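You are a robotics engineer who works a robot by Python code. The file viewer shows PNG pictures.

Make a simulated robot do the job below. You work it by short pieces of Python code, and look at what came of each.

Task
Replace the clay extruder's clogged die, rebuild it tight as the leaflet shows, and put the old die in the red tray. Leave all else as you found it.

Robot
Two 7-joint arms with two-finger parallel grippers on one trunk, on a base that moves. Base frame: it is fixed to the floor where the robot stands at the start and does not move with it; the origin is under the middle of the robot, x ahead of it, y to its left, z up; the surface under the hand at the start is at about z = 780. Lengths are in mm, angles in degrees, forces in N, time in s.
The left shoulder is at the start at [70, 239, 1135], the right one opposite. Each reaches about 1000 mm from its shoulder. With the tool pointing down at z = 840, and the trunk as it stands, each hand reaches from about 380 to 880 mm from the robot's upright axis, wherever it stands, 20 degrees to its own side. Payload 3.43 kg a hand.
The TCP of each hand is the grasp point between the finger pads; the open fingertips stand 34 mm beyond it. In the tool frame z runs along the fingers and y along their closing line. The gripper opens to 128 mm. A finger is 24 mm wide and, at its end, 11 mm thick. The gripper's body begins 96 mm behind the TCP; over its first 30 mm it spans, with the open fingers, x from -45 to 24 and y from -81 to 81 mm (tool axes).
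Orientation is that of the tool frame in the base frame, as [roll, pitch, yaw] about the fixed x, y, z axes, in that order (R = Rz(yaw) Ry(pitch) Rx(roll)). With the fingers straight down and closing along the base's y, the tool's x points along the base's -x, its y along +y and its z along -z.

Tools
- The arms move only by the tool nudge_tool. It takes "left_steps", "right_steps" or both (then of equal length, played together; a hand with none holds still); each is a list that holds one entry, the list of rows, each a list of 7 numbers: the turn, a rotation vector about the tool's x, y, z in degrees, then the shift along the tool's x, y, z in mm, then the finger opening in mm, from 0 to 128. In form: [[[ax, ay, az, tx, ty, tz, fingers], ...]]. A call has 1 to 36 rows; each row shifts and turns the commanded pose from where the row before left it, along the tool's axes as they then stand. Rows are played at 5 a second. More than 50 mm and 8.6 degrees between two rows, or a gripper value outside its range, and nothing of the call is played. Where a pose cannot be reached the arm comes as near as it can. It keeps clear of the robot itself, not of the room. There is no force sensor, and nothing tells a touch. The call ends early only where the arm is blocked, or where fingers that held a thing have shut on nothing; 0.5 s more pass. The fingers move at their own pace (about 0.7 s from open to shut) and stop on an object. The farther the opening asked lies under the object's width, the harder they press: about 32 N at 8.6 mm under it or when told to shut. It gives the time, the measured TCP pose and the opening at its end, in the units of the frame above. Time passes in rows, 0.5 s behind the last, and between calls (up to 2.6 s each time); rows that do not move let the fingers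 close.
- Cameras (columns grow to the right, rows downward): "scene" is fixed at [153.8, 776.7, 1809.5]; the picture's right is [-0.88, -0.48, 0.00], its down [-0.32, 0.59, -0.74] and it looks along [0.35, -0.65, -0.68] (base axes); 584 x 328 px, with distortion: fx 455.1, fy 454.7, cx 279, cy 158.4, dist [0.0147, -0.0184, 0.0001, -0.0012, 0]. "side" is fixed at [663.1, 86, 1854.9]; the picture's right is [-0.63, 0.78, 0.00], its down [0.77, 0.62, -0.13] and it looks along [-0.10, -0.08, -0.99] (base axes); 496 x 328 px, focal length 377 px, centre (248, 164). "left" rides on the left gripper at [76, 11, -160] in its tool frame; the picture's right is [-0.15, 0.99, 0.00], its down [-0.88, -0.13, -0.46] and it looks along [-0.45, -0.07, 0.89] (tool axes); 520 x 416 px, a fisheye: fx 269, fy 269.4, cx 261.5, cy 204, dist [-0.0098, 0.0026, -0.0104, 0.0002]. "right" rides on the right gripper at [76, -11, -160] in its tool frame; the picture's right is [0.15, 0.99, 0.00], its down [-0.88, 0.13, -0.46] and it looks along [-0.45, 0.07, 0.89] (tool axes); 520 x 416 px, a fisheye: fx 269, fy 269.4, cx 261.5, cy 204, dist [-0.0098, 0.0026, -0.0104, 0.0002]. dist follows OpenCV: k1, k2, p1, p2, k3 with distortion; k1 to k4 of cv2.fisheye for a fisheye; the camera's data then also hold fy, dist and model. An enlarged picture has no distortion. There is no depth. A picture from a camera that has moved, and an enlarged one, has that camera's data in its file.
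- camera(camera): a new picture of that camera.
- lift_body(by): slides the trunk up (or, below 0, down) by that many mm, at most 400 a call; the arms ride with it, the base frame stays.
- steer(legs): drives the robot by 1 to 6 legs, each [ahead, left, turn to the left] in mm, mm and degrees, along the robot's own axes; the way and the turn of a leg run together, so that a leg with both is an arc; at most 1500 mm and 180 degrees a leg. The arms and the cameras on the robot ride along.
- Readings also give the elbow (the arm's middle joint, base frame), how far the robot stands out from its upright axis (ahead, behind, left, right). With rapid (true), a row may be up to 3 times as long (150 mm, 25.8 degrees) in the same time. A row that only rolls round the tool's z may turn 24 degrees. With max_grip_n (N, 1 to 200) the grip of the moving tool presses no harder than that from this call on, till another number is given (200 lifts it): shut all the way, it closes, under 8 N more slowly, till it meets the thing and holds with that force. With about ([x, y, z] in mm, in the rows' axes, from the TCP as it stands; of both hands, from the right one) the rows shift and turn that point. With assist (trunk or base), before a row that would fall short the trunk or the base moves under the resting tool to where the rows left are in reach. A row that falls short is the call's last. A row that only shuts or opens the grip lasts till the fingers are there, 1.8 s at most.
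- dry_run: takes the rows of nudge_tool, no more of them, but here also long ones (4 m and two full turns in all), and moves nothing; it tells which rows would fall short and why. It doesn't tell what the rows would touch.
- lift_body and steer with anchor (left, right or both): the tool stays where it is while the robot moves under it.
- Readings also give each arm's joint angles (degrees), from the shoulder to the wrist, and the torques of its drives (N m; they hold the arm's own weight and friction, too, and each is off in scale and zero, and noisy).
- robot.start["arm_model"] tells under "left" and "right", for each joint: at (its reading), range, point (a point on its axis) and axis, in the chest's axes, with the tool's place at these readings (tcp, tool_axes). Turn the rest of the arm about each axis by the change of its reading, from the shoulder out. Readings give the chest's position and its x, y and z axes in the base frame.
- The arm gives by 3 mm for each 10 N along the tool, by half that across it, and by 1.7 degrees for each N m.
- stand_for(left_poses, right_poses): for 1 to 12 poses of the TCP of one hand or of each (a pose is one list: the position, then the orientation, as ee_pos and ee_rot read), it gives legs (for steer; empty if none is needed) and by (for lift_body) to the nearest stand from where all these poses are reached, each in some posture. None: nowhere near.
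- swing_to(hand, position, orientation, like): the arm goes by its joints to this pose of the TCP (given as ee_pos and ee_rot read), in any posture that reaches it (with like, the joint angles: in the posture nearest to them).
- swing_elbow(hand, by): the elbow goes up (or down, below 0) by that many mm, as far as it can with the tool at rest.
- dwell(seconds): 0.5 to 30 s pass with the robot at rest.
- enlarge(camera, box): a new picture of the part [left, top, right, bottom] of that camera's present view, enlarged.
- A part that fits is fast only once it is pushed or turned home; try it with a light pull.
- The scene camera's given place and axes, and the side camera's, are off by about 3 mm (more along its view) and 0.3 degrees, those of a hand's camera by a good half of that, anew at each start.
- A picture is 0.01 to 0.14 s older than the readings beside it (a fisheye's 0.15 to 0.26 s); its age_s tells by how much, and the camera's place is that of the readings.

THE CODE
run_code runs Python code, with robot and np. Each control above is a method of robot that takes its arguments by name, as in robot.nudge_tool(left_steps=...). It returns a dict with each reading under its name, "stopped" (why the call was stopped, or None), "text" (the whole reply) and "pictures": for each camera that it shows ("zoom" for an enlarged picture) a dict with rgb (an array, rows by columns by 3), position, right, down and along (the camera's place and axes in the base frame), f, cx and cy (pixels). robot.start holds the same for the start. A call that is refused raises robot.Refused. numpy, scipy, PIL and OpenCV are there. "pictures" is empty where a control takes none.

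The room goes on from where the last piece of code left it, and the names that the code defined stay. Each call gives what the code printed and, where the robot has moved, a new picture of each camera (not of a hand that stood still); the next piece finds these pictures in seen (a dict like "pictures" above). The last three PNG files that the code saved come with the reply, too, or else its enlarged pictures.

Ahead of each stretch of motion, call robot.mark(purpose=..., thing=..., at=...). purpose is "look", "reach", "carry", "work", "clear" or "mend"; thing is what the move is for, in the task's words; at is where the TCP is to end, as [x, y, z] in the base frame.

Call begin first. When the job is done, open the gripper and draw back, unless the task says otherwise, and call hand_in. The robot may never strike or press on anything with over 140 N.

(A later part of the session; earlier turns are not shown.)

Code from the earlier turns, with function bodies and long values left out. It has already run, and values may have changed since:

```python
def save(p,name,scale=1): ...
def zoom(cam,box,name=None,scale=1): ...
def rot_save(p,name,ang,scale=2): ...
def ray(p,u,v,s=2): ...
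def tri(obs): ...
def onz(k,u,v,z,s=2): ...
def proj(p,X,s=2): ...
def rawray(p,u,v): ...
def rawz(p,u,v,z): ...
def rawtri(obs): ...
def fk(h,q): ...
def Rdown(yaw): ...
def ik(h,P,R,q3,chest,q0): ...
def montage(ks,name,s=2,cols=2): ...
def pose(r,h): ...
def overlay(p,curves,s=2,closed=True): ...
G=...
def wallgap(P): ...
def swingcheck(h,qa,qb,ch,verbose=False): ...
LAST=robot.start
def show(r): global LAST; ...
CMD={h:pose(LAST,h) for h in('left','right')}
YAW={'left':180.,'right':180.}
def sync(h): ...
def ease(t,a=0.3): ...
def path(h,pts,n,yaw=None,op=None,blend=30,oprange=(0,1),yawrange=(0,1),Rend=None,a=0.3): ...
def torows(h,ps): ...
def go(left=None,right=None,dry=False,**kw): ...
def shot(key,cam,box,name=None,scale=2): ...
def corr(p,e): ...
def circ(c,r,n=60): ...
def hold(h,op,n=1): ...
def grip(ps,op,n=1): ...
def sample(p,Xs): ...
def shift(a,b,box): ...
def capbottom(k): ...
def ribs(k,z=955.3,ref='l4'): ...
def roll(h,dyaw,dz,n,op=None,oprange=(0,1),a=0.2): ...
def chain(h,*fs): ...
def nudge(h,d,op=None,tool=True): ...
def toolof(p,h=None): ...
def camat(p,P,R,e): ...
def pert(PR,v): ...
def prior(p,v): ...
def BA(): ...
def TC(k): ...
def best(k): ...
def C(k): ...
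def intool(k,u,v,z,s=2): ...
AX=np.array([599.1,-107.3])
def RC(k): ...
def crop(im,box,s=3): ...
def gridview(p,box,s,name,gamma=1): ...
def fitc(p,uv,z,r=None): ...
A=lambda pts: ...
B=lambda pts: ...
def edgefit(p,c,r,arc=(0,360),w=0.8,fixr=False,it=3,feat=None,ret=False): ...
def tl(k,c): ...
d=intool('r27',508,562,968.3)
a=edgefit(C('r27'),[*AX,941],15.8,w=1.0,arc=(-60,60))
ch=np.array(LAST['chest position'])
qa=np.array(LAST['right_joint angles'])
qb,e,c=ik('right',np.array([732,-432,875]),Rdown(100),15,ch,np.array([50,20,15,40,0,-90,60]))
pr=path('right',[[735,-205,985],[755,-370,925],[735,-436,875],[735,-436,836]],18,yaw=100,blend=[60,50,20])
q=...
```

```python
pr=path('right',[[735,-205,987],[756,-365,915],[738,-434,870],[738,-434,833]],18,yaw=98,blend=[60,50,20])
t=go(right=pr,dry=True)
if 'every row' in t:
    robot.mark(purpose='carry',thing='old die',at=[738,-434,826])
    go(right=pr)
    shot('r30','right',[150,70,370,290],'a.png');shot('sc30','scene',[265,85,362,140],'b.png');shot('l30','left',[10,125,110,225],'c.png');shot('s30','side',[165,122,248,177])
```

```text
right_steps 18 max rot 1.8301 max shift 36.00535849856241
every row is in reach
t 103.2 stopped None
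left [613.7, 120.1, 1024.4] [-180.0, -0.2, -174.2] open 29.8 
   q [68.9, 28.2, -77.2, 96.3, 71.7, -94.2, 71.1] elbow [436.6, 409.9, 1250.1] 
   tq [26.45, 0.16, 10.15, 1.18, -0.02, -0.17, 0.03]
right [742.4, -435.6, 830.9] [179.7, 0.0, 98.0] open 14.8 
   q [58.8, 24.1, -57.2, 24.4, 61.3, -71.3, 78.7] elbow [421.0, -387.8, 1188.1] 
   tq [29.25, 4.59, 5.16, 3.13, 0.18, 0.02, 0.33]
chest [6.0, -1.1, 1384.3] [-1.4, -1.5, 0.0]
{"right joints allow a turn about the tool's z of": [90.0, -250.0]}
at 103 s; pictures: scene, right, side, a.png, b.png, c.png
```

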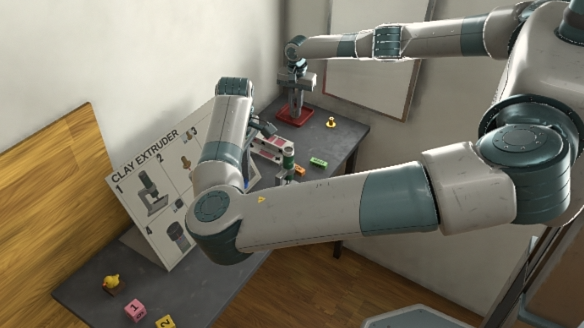

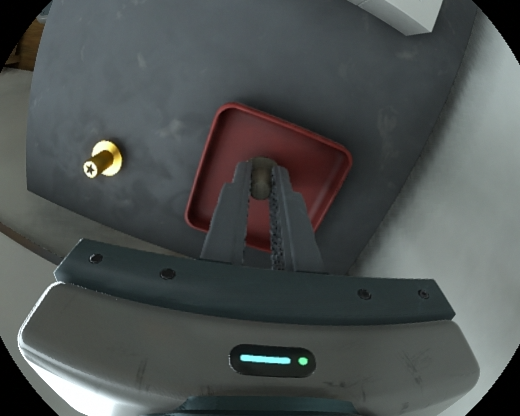

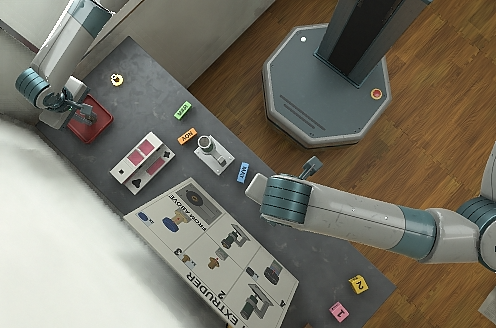

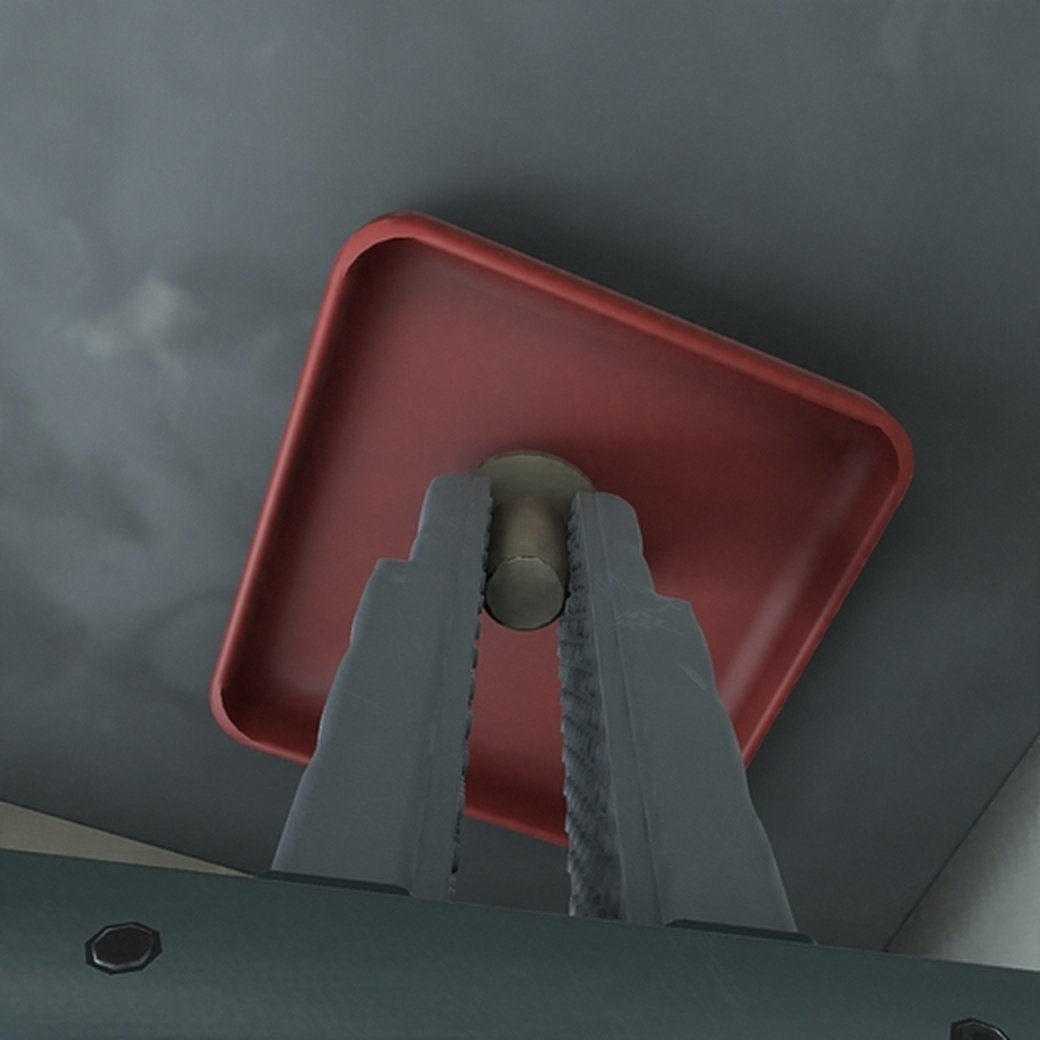

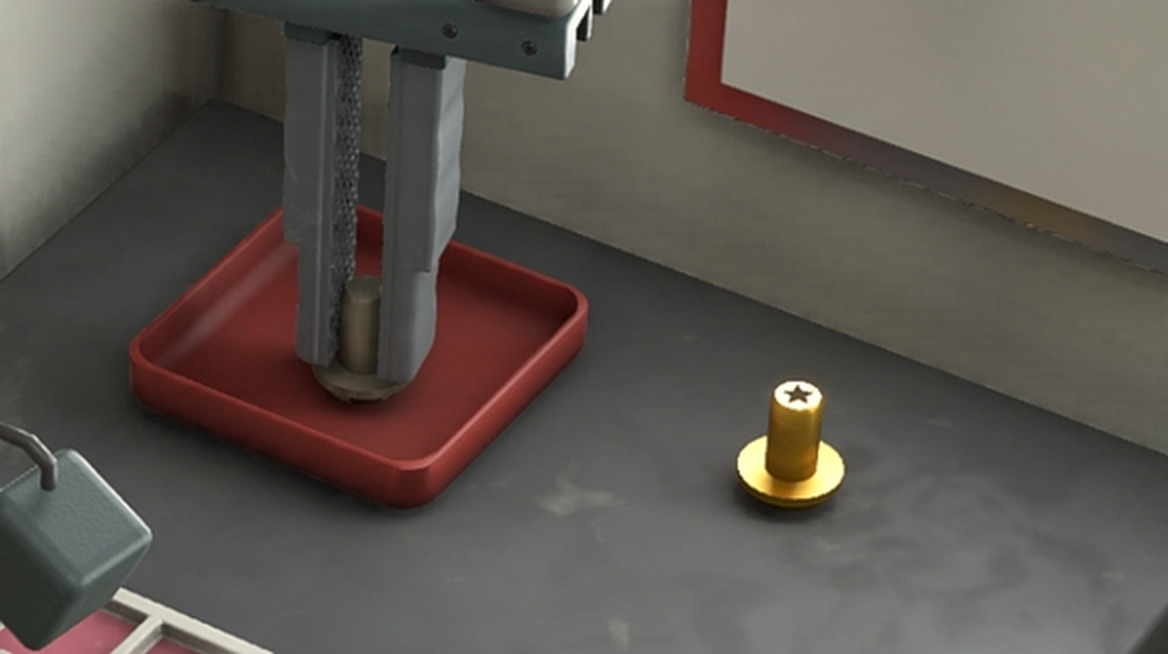

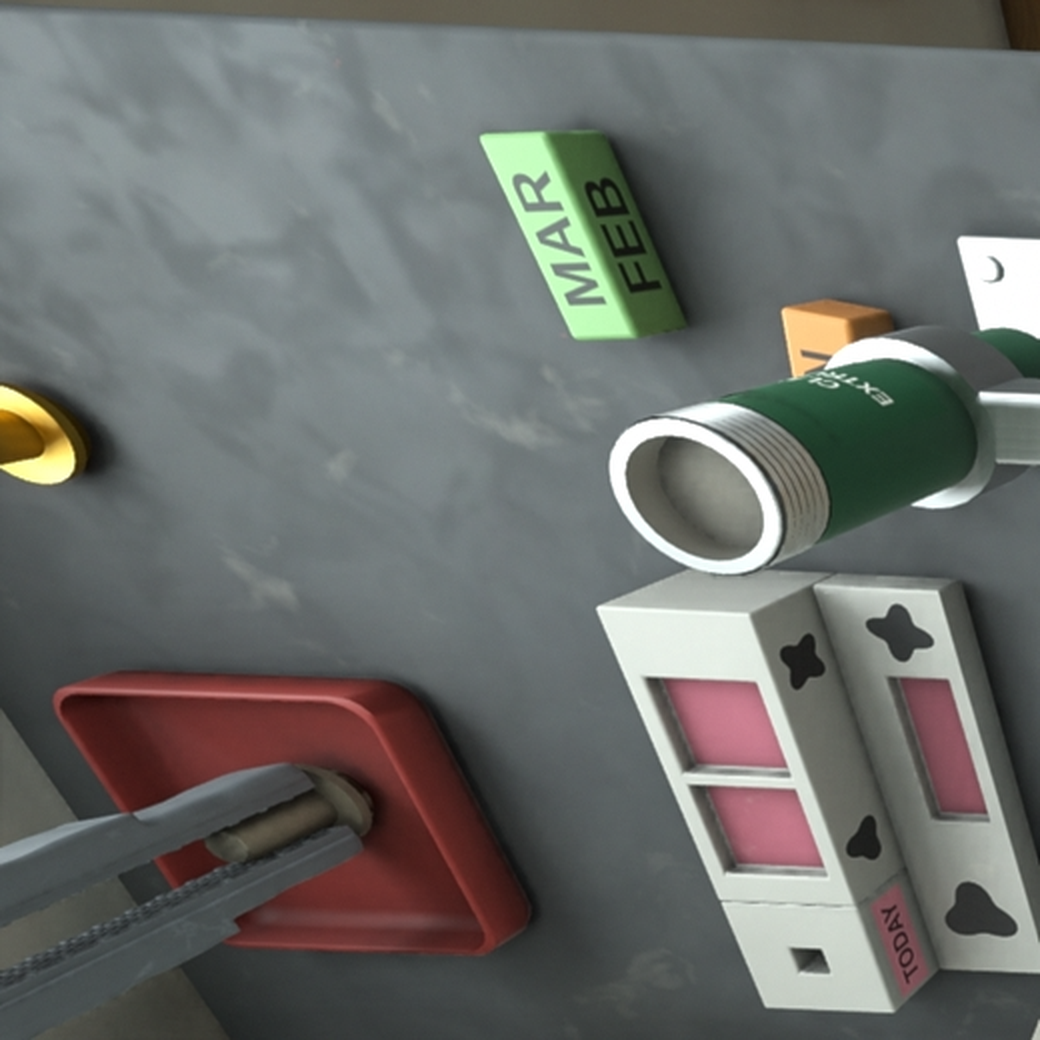

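```python
shot('r30new','right',[60,115,150,205],'b.png')
robot.mark(purpose='carry',thing='old die',at=[741,-435,826])
go(right=roll('right',0,-6,2))
robot.mark(purpose='clear',thing='old die',at=[738,-434,868])
go(right=chain('right',lambda:hold('right',32),lambda:roll('right',0,41,4)))
shot('sc31','scene',[265,85,362,140],'a.png')
ch=np.array(LAST['chest position'])-[0,0,7];qa=np.array(LAST['right_joint angles'])
qb,e,c=ik('right',np.array([606.5,-458,868]),Rdown(85),15,ch,np.array([30,14,15,70,0,-100,60]));print(qb,e)
swingcheck('right',qa,qb,ch,True)
```

```text
t 104.3 stopped None
left [611.7, 121.1, 1026.0] [-179.9, -0.2, -174.2] open 29.8 
   q [68.8, 28.1, -77.2, 96.1, 71.7, -94.1, 71.0] elbow [437.6, 412.8, 1251.9] 
   tq [27.69, -0.74, 10.13, 0.97, -0.16, -0.01, 0.07]
right [741.7, -436.0, 829.7] [-179.8, 0.1, 98.0] open 14.8 
   q [59.9, 22.0, -57.0, 19.1, 61.4, -70.3, 76.0] elbow [431.0, -375.2, 1197.9] 
   tq [24.95, 2.89, 3.1, 2.97, 0.26, 1.27, 0.31]
chest [4.7, -0.4, 1384.6] [-1.5, -1.5, 0.0]
{"right joints allow a turn about the tool's z of": [100.0, -250.0]}
t 106.7 stopped None
left [613.4, 119.8, 1024.9] [-179.9, -0.2, -174.2] open 29.8 
   q [68.9, 28.2, -77.2, 96.3, 71.7, -94.2, 71.1] elbow [438.9, 413.3, 1251.4] 
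   tq [27.47, -0.13, 10.71, 1.78, -0.24, -0.17, 0.06]
right [739.2, -431.5, 867.1] [-179.7, 0.1, 98.0] open 31.8 
   q [57.9, 29.2, -56.6, 37.9, 60.3, -77.7, 85.8] elbow [409.0, -427.1, 1194.3] 
   tq [28.12, 6.26, 7.16, 4.19, 0.07, -0.11, 0.37]
chest [6.6, -1.3, 1384.6] [-1.4, -1.5, 0.0]
{"right joints allow a turn about the tool's z of": [90.0, -260.0]}
[  27.92   13.93   15.     77.63    5.   -108.43   76.76] [ 294.34 -352.15 1028.53]
[ 737.84 -433.93  867.58] [ 59.56  59.53 103.61 833.17  -0.  ]
[ 736.34 -415.02  865.76] [ 73.99  61.41 108.52 831.22  -0.5 ]
[ 734.73 -398.78  865.19] [ 86.39  63.7  113.27 830.25  -1.29]
[ 732.93 -385.34  865.65] [ 96.7   66.37 117.87 830.18  -1.91]
[ 730.86 -374.79  866.91] [104.81  69.44 122.32 830.81  -2.45]
[ 728.36 -367.2   868.72] [110.62  72.97 126.64 831.96  -2.91]
[ 725.26 -362.63  870.85] [114.11  77.06 130.83 833.45  -3.31]
[ 721.37 -361.07  873.07] [115.25  81.86 134.9  835.09  -3.64]
[ 716.44 -362.47  875.15] [114.09  87.55 138.86 836.7   -3.88]
[ 710.21 -366.76  876.87] [110.73  94.34 142.73 838.1   -4.01]
[ 702.41 -373.77  878.06] [105.29 102.5  146.51 839.16  -4.02]
[ 692.73 -383.32  878.55] [ 97.98 112.3  150.21 839.73  -3.86]
[ 680.89 -395.14  878.22] [ 89.02 124.05 153.86 839.75  -3.53]
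[ 666.59 -408.92  876.99] [ 78.69 138.04 157.47 839.15  -2.99]
[ 649.58 -424.28  874.85] [ 67.31 154.58 161.05 837.95  -2.22]
[ 629.61 -440.79  871.83] [ 55.23 173.97 164.62 836.2   -1.17]
[ 606.5 -458.   868. ] [ 41.54 195.97 168.2  834.    -0.  ]
at 107 s; pictures: scene, right, side, b.png, a.png
```

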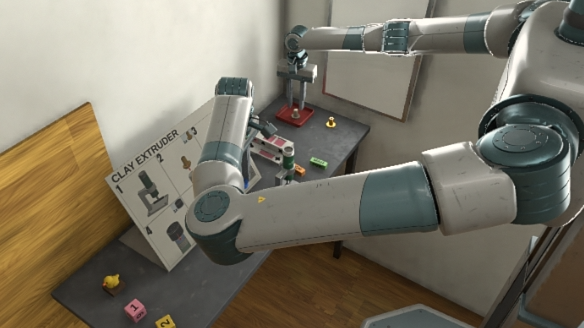

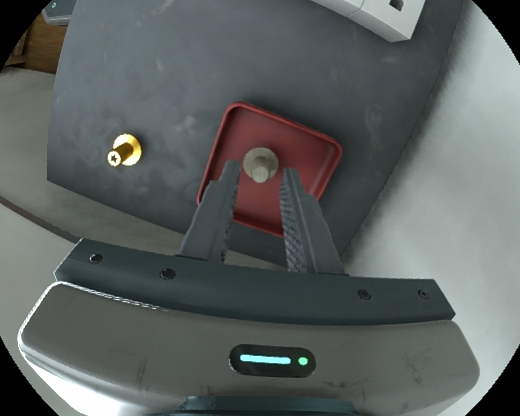

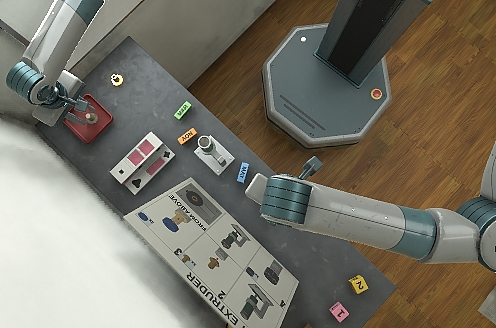

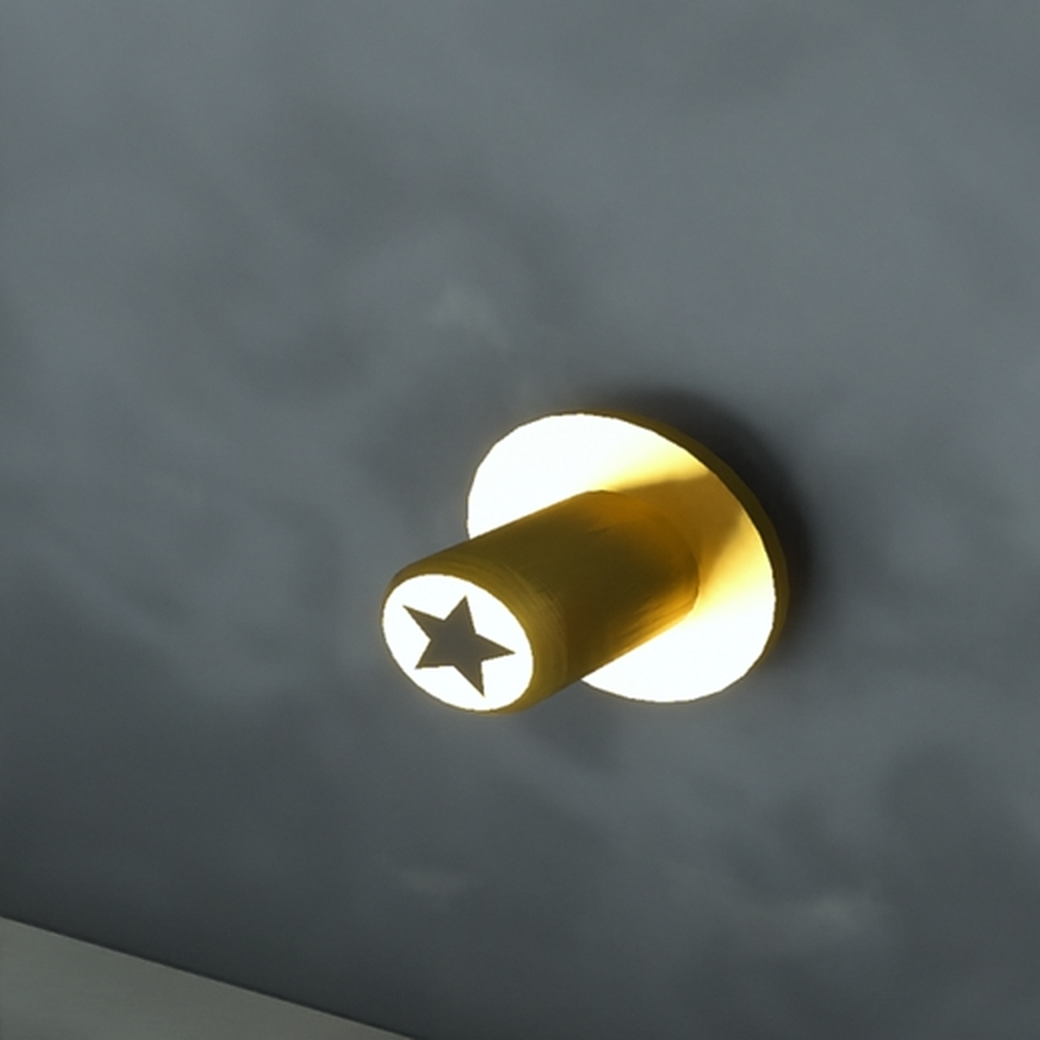

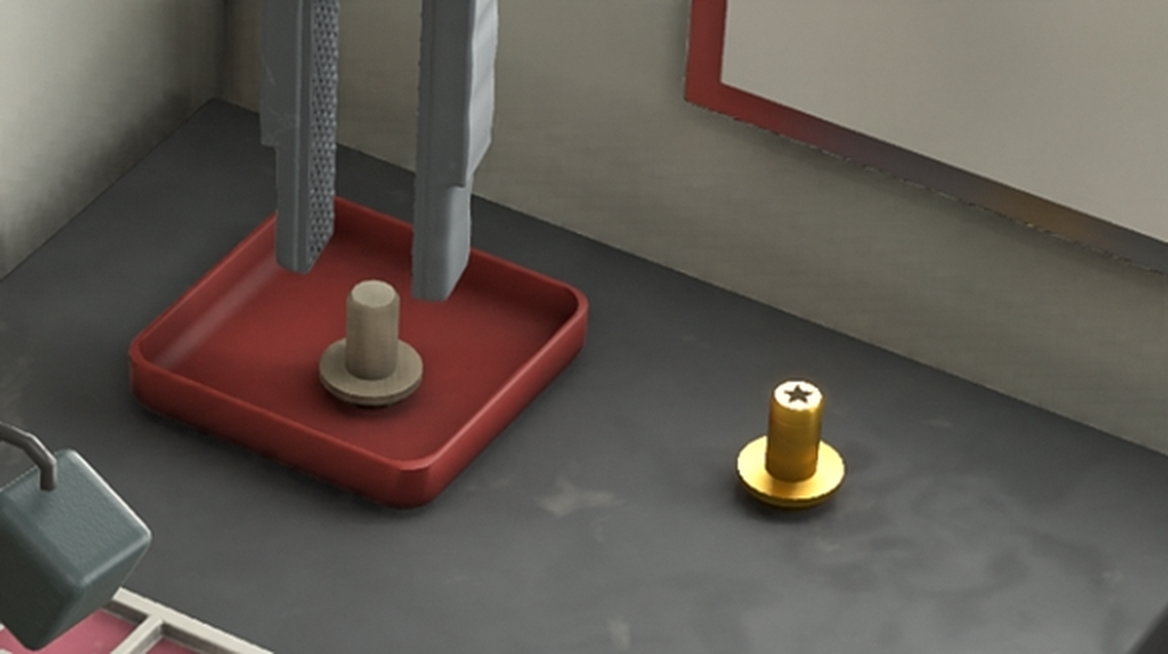

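```python
NEW,res=tri([(C('sc_die'),798,334),(C('r_die'),509,568),(C('s_die'),548,96),(C('r30new'),457,644)]);print(NEW,res)
c0=onz(C('r_die'),509.3,568,NEW[2])
az=[np.degrees(np.arctan2(*(onz(C('r_die'),u,v,NEW[2])-c0)[1::-1])) for u,v in[(510,611),(549,582),(533,533),(484,532),(470,580)]];print(np.array(az),np.mean(np.array(az)%72))
robot.mark(purpose='reach',thing='new die',at=[606.5,-458,824])
show(robot.swing_to(hand='right',position=[606.5,-458,868.],orientation=[180,0,85],like=[float(x) for x in qb]))
CMD['right']=(np.array([606.5,-458,868.]),Rdown(85));YAW['right']=85.
shot('r32','right',[195,120,330,255],'a.png');shot('sc32','scene',[265,85,362,140],'b.png')
```

```text
[ 606.42 -457.92  813.05] [0.16 0.28 0.2  0.37]
[   7.4    79.95  151.5  -136.16  -65.53] 7.431629286756769
t 110.6 stopped None
left [613.3, 120.2, 1024.7] [-179.9, -0.2, -174.2] open 29.8 
   q [68.9, 28.2, -77.2, 96.2, 71.7, -94.1, 71.0] elbow [436.5, 412.0, 1251.3] 
   tq [26.45, -0.46, 10.92, 1.63, -0.19, -0.1, 0.04]
right [606.6, -458.3, 867.8] [-179.7, 0.0, 84.9] open 31.8 
   q [27.9, 13.5, 15.8, 77.7, 4.2, -108.2, 76.1] elbow [296.1, -347.7, 1034.8] 
   tq [21.0, 7.92, 0.77, 7.31, 0.18, 0.15, 0.3]
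chest [6.3, -1.1, 1383.1] [-1.4, -1.5, 0.0]
at 111 s; pictures: scene, right, side, a.png, b.png
```

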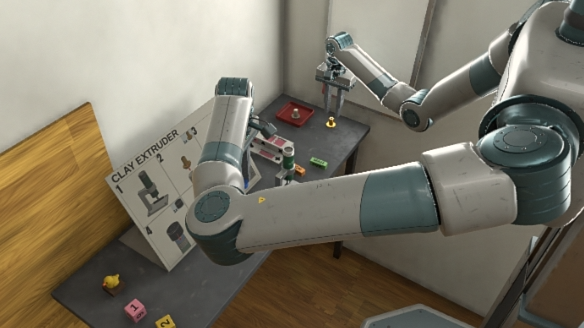

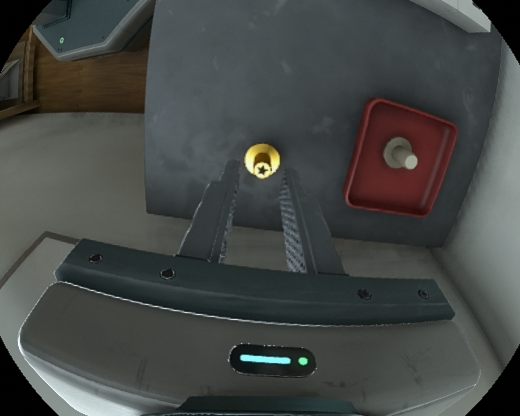

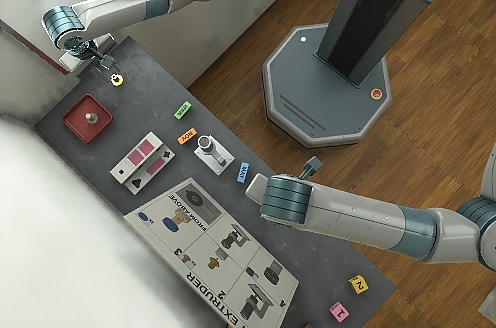

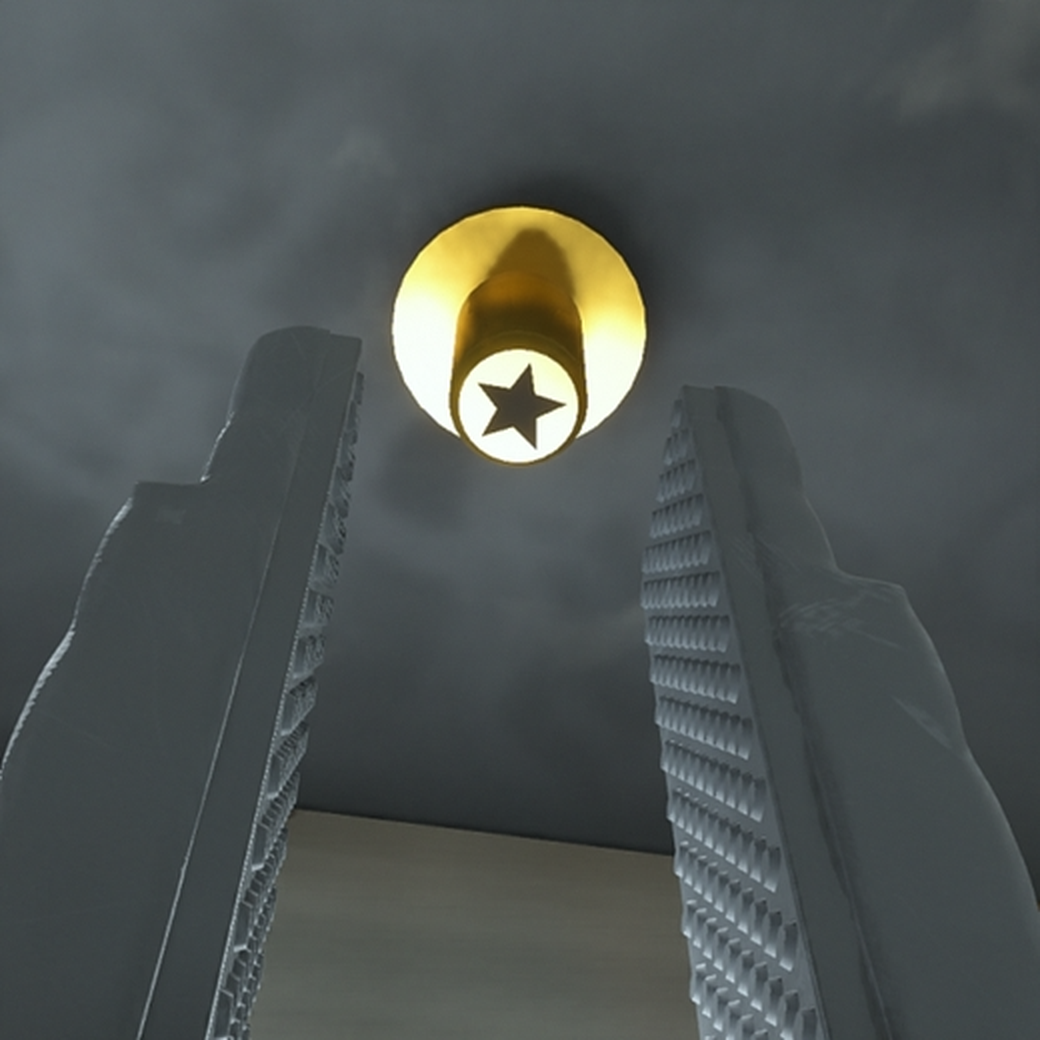

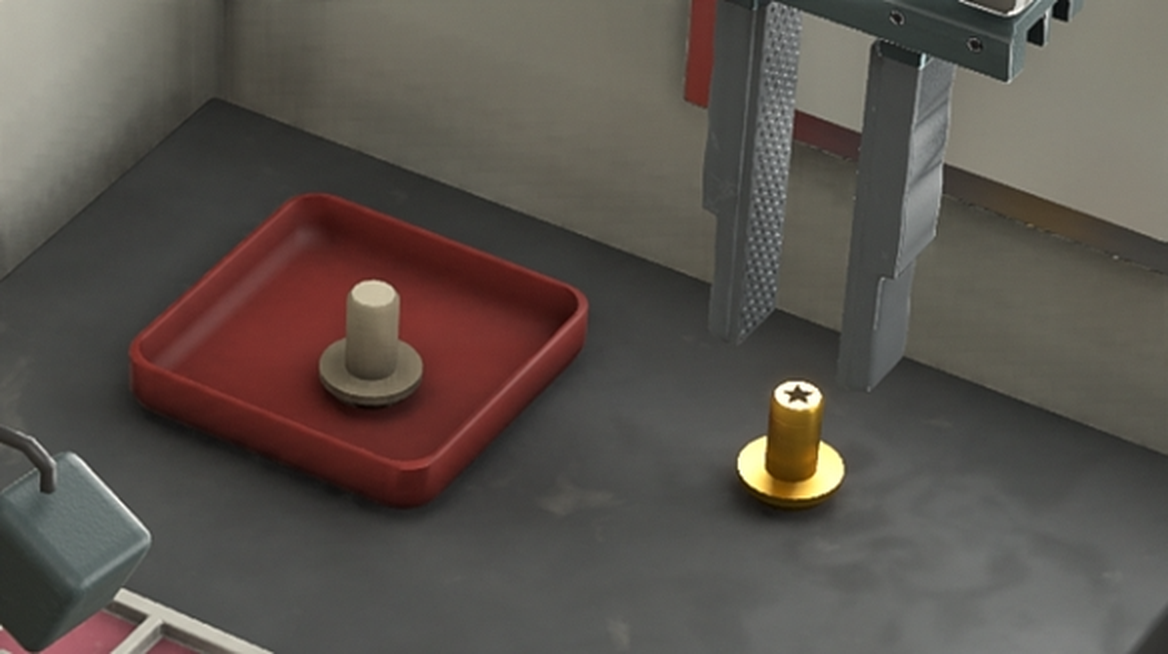

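```python
d=intool('r32',517,405,813);print(d)
P0,R0=CMD['right']
robot.mark(purpose='reach',thing='new die',at=[606.5,-458,824])
go(right=path('right',[P0+R0@[d[0],d[1],d[2]-10.8]],5,op=26))
shot('r33','right',[195,120,330,255],'a.png');shot('sc33','scene',[265,85,362,140],'b.png')
a=edgefit(C('r33'),[*NEW[:2],813],6.8,w=1.0,feat=lambda g:g[:,1]);print(a,tl('r33',a[0]))
```

```text
[-0.41  1.13 54.9 ]
t 111.9 stopped None
left [613.3, 120.2, 1024.7] [-179.9, -0.2, -174.2] open 29.8 
   q [68.9, 28.2, -77.2, 96.2, 71.7, -94.1, 71.0] elbow [436.5, 412.0, 1251.3] 
   tq [26.46, -0.31, 10.54, 1.6, -0.17, -0.2, 0.06]
right [607.0, -457.9, 824.6] [-179.9, -0.3, 84.9] open 25.6 
   q [27.0, 13.0, 16.2, 71.9, 4.2, -101.4, 75.6] elbow [286.8, -346.6, 1029.1] 
   tq [19.75, 7.33, 0.48, 7.67, 0.09, 0.14, 0.37]
chest [6.2, -1.1, 1383.1] [-1.4, -1.5, 0.0]
{"right joints allow a turn about the tool's z of": [130.0, -280.0]}
(array([ 606.8 , -456.84,  813.  ]), 6.8, 0.02) [ 1.89 -0.58 10.59]
at 112 s; pictures: scene, right, side, a.png, b.png
```

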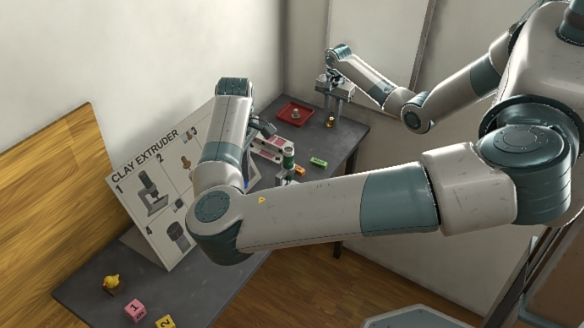

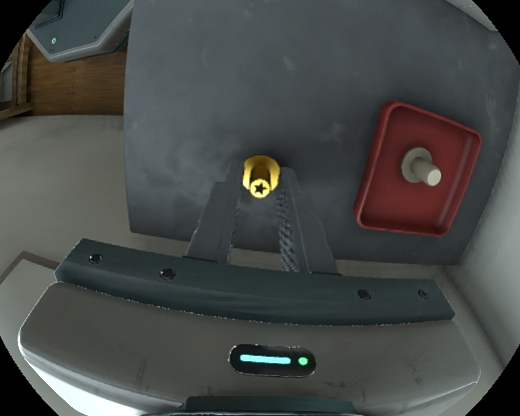

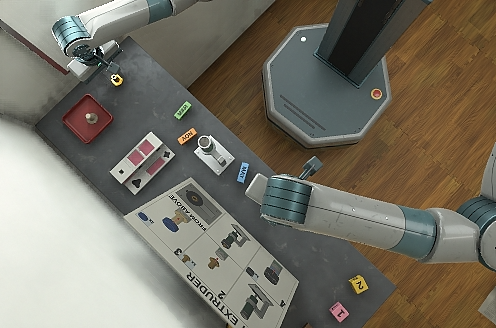

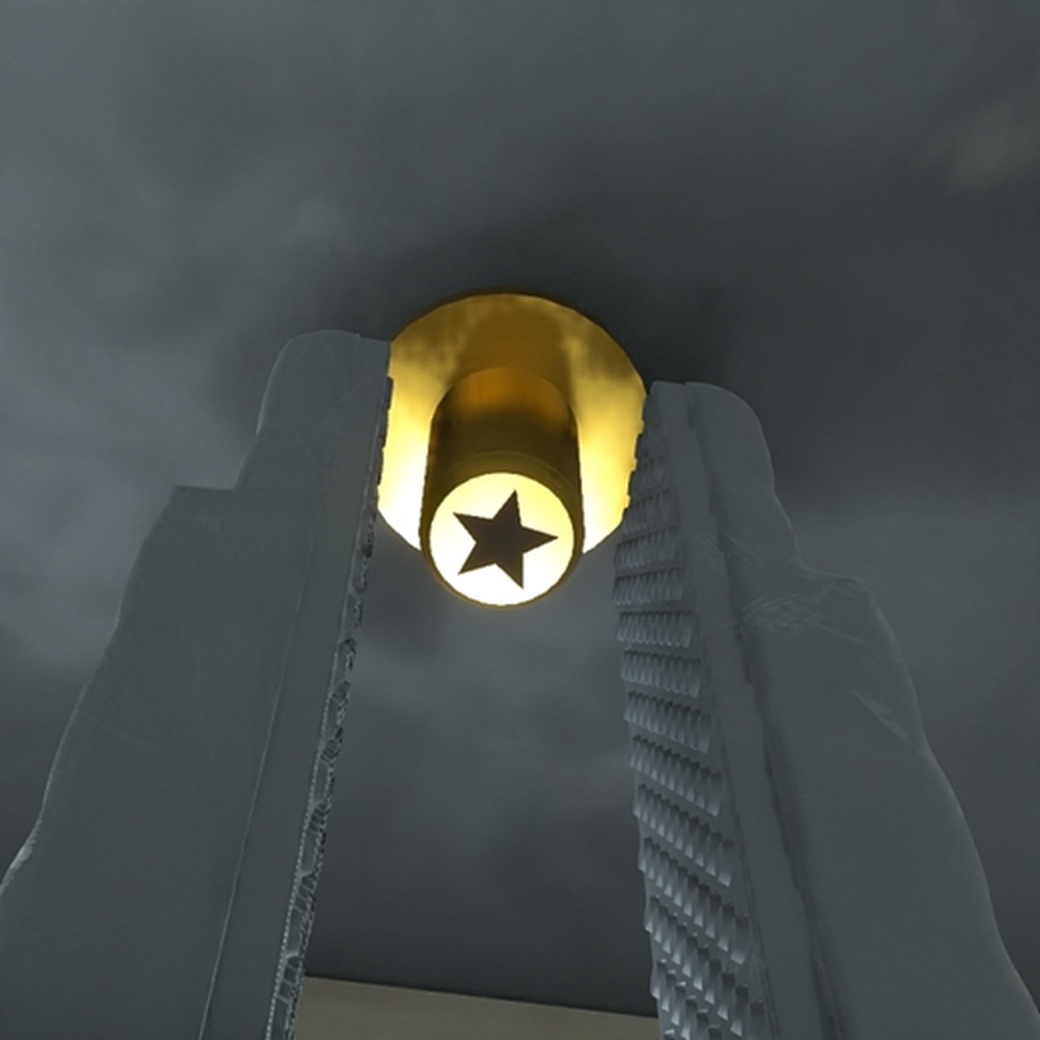

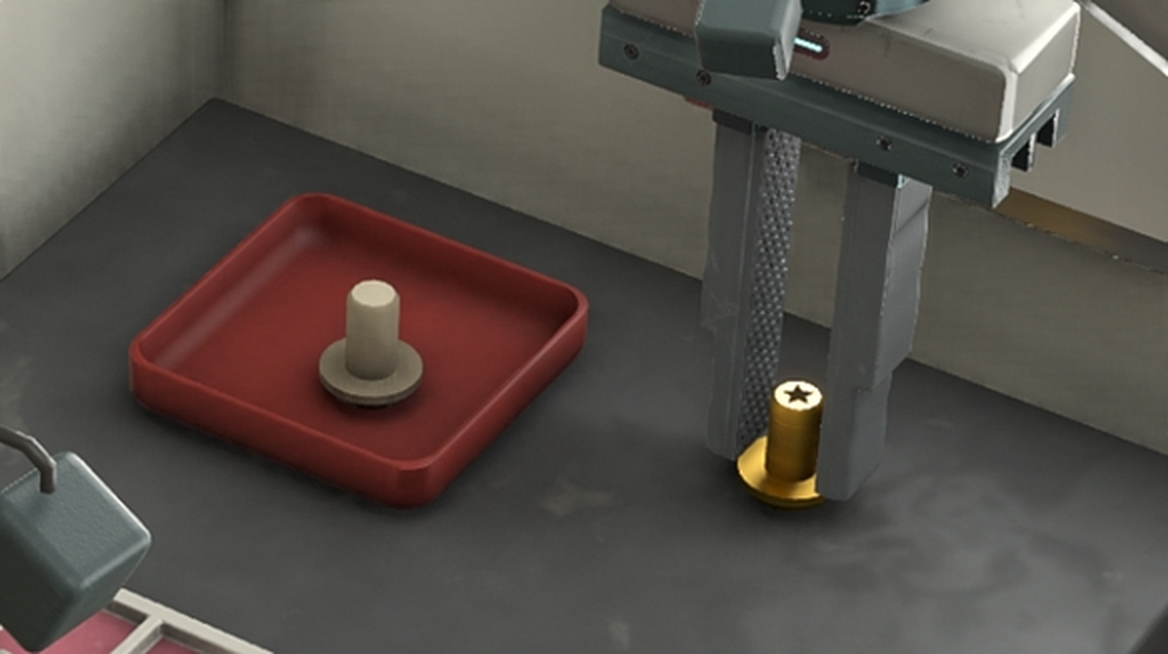

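```python
go(right=chain('right',lambda:nudge('right',[1.0,-0.6,0],21),lambda:hold('right',0)))
shot('r34','right',[195,120,330,255])
robot.mark(purpose='carry',thing='new die',at=[*AX,979])
go(right=path('right',[CMD['right'][0]+[0,12,45]],4))
shot('r35','right',[195,120,330,255]);montage(['r34','r35'],'a.png',1.5);shot('sc35','scene',[285,85,382,140],'b.png')
ch=np.array(LAST['chest position'])-[0,0,7];qa=np.array(LAST['right_joint angles'])
qb,e,c=ik('right',np.array([*AX,1012]),Rdown(126),-58,ch,np.array([56,23,-58,98,60,-105,115]));print(qb,e)
swingcheck('right',qa,qb,ch,True)
```

```text
t 112.9 stopped None
left [613.3, 120.2, 1024.7] [-179.9, -0.2, -174.2] open 29.8 
   q [68.9, 28.2, -77.2, 96.2, 71.7, -94.1, 71.0] elbow [436.5, 412.0, 1251.3] 
   tq [26.62, -0.69, 10.57, 2.69, -0.08, -0.12, 0.15]
right [607.8, -457.1, 824.0] [-179.9, -0.1, 84.9] open 14.7 
   q [26.9, 12.9, 16.0, 72.1, 4.0, -101.4, 75.8] elbow [285.3, -343.4, 1027.2] 
   tq [20.99, 8.14, 0.99, 7.41, 0.21, -0.18, 0.29]
chest [6.3, -1.1, 1383.1] [-1.4, -1.5, 0.0]
{"right joints allow a turn about the tool's z of": [130.0, -280.0]}
t 114.2 stopped None
left [613.4, 120.2, 1024.6] [-179.9, -0.2, -174.2] open 29.8 
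   q [68.9, 28.2, -77.2, 96.2, 71.7, -94.1, 71.0] elbow [436.5, 412.0, 1251.3] 
   tq [26.7, 0.17, 10.35, 1.34, -0.09, -0.12, 0.1]
right [606.3, -445.3, 869.3] [-179.9, -0.2, 84.9] open 14.7 
   q [27.7, 12.2, 15.8, 79.0, 3.5, -108.8, 76.6] elbow [294.3, -338.4, 1029.5] 
   tq [20.65, 7.52, 0.96, 8.05, 0.25, -0.11, 0.3]
chest [6.4, -1.0, 1383.1] [-1.4, -1.5, 0.0]
{"right joints allow a turn about the tool's z of": [140.0, -290.0]}
[  54.85   22.14  -58.     97.06   58.59 -108.37  114.49] [ 414.83 -376.22 1158.09]
[ 606.84 -445.45  866.99] [ 53.38 197.32 180.62 832.37  -0.06]
[ 631.94 -421.72  889.56] [ 75.94 177.35 179.45 851.39  -3.11]
[ 653.17 -396.39  911.3 ] [ 97.8  159.84 178.29 870.05  -5.5 ]
[ 670.47 -369.86  931.84] [120.27 143.61 177.12 887.99  -7.56]
[ 683.85 -342.55  950.85] [143.08 131.8  175.92 904.89  -9.27]
[ 693.37 -314.91  968.05] [165.95 124.28 174.68 920.46 -10.62]
[ 699.13 -287.39  983.2 ] [188.61 120.89 173.37 934.46 -11.59]
[ 701.29 -260.43  996.13] [210.78 121.39 171.99 946.69 -12.17]
[ 700.04 -234.48 1006.69] [232.17 125.53 170.51 957.04 -12.36]
[ 695.62 -209.96 1014.84] [252.51 133.02 168.93 965.44 -12.15]
[ 688.28 -187.28 1020.57] [271.56 142.73 167.22 971.9  -11.55]
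[ 678.3  -166.81 1023.96] [289.07 152.36 165.38 976.49 -10.55]
[ 665.98 -148.87 1025.12] [304.85 163.82 163.39 979.34  -9.17]
[ 651.6  -133.75 1024.25] [318.72 176.84 161.24 980.65  -7.4 ]
[ 635.48 -121.68 1021.58] [330.55 191.16 158.93 980.66  -5.27]
[ 617.88 -112.83 1017.39] [340.22 206.54 156.44 979.67  -2.77]
[ 599.1 -107.3 1012. ] [347.67 222.74 153.76 978.    -0.  ]
at 114 s; pictures: scene, right, side, a.png, b.png
```

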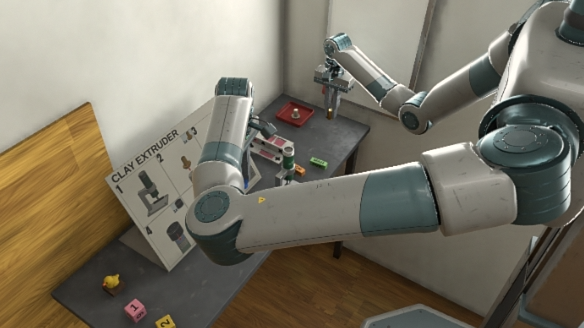

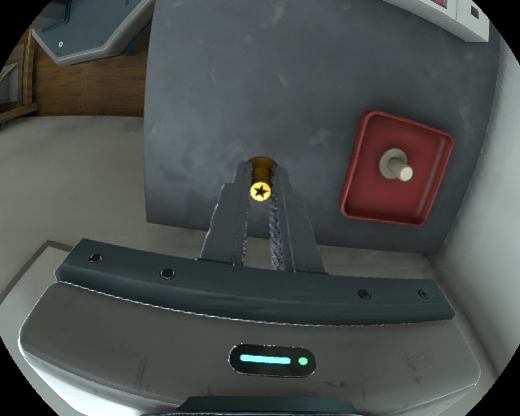

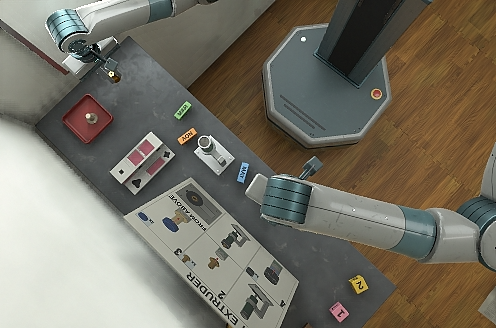

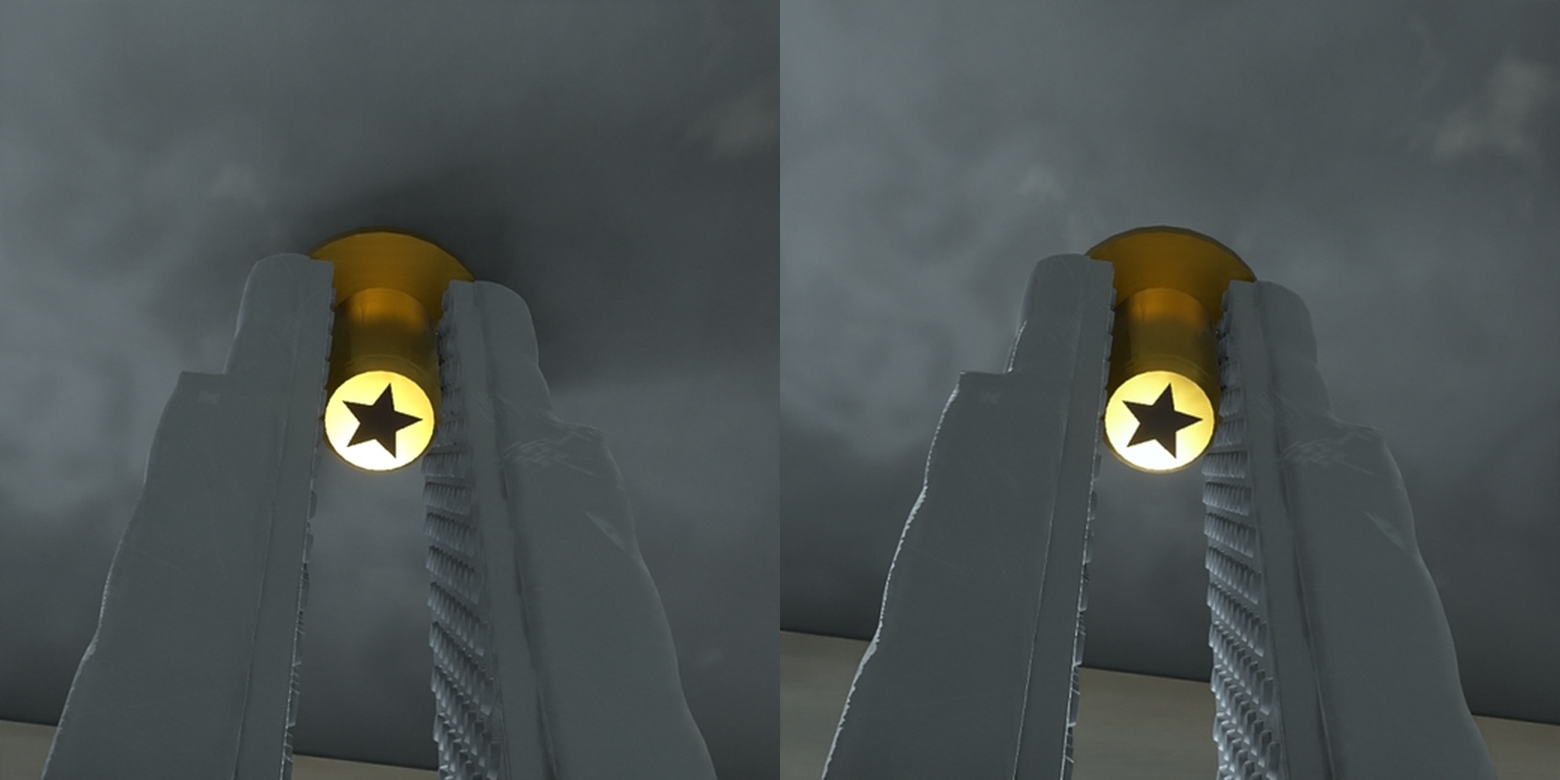

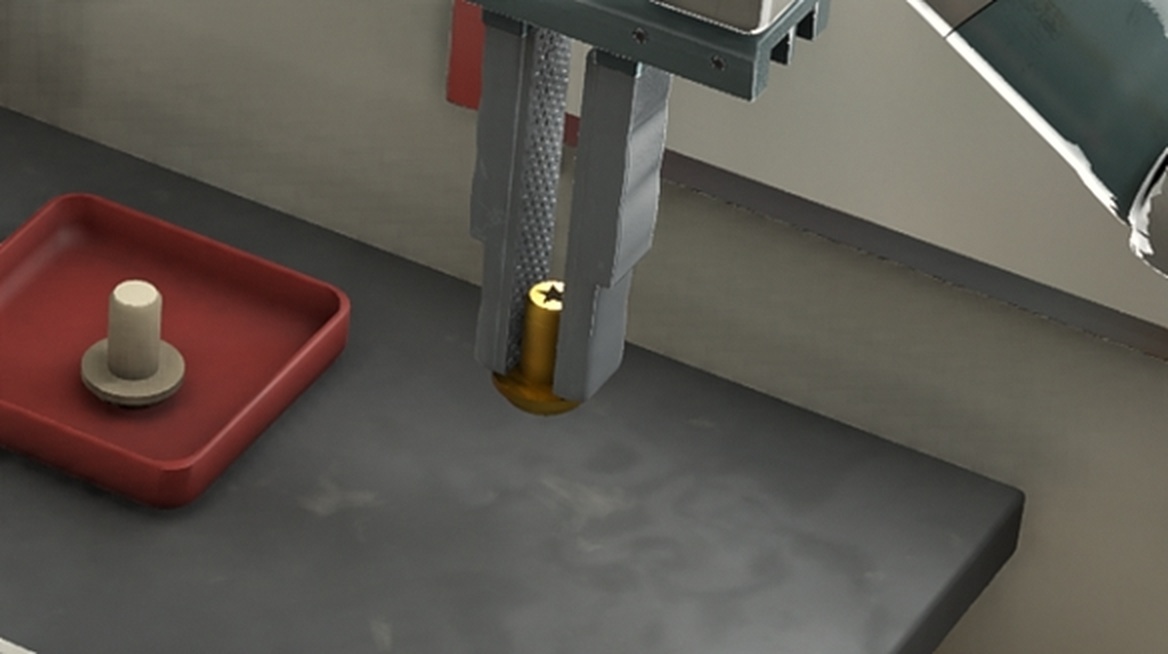

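```python
show(robot.swing_to(hand='right',position=[*map(float,AX),1004.],orientation=[180,0,126],like=[float(x) for x in qb]))
CMD['right']=(np.array([*AX,1004.]),Rdown(126));YAW['right']=126.
go(right=roll('right',0,-14,3))
shot('r36','right',[195,120,330,255],'a.png');shot('l36','left',[10,125,110,225],'b.png');shot('sc36','scene',[240,130,337,185],'c.png')
```

```text
t 117.3 stopped None
left [613.4, 120.9, 1025.0] [-179.9, -0.2, -174.2] open 29.8 
   q [68.9, 28.2, -77.2, 96.3, 71.7, -94.2, 71.1] elbow [436.5, 412.0, 1251.3] 
   tq [27.26, -0.58, 10.73, 1.63, -0.2, -0.14, 0.16]
right [601.6, -106.9, 1004.8] [179.8, 0.0, 125.9] open 14.7 
   q [53.6, 22.2, -57.7, 97.5, 57.0, -107.8, 114.2] elbow [407.0, -374.5, 1154.4] 
   tq [25.57, 1.61, 11.25, 4.64, 0.24, 0.21, 0.28]
chest [6.4, -0.7, 1385.1] [-1.4, -1.5, 0.0]
t 118.4 stopped None
left [613.4, 120.8, 1024.9] [-179.9, -0.2, -174.2] open 29.8 
   q [68.9, 28.2, -77.2, 96.3, 71.7, -94.2, 71.1] elbow [436.5, 412.0, 1251.3] 
   tq [27.19, 0.05, 11.39, 1.89, -0.16, -0.12, 0.1]
right [599.5, -107.0, 991.1] [179.8, -0.1, 126.1] open 14.7 
   q [55.8, 24.0, -63.4, 96.8, 59.5, -102.8, 115.9] elbow [411.2, -387.0, 1170.4] 
   tq [24.66, 1.77, 12.29, 4.36, 0.2, 0.15, 0.37]
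chest [6.6, -0.6, 1384.9] [-1.4, -1.5, 0.0]
{"right joints allow a turn about the tool's z of": [60.0, -290.0]}
at 118 s; pictures: scene, right, side, a.png, b.png, c.png
```

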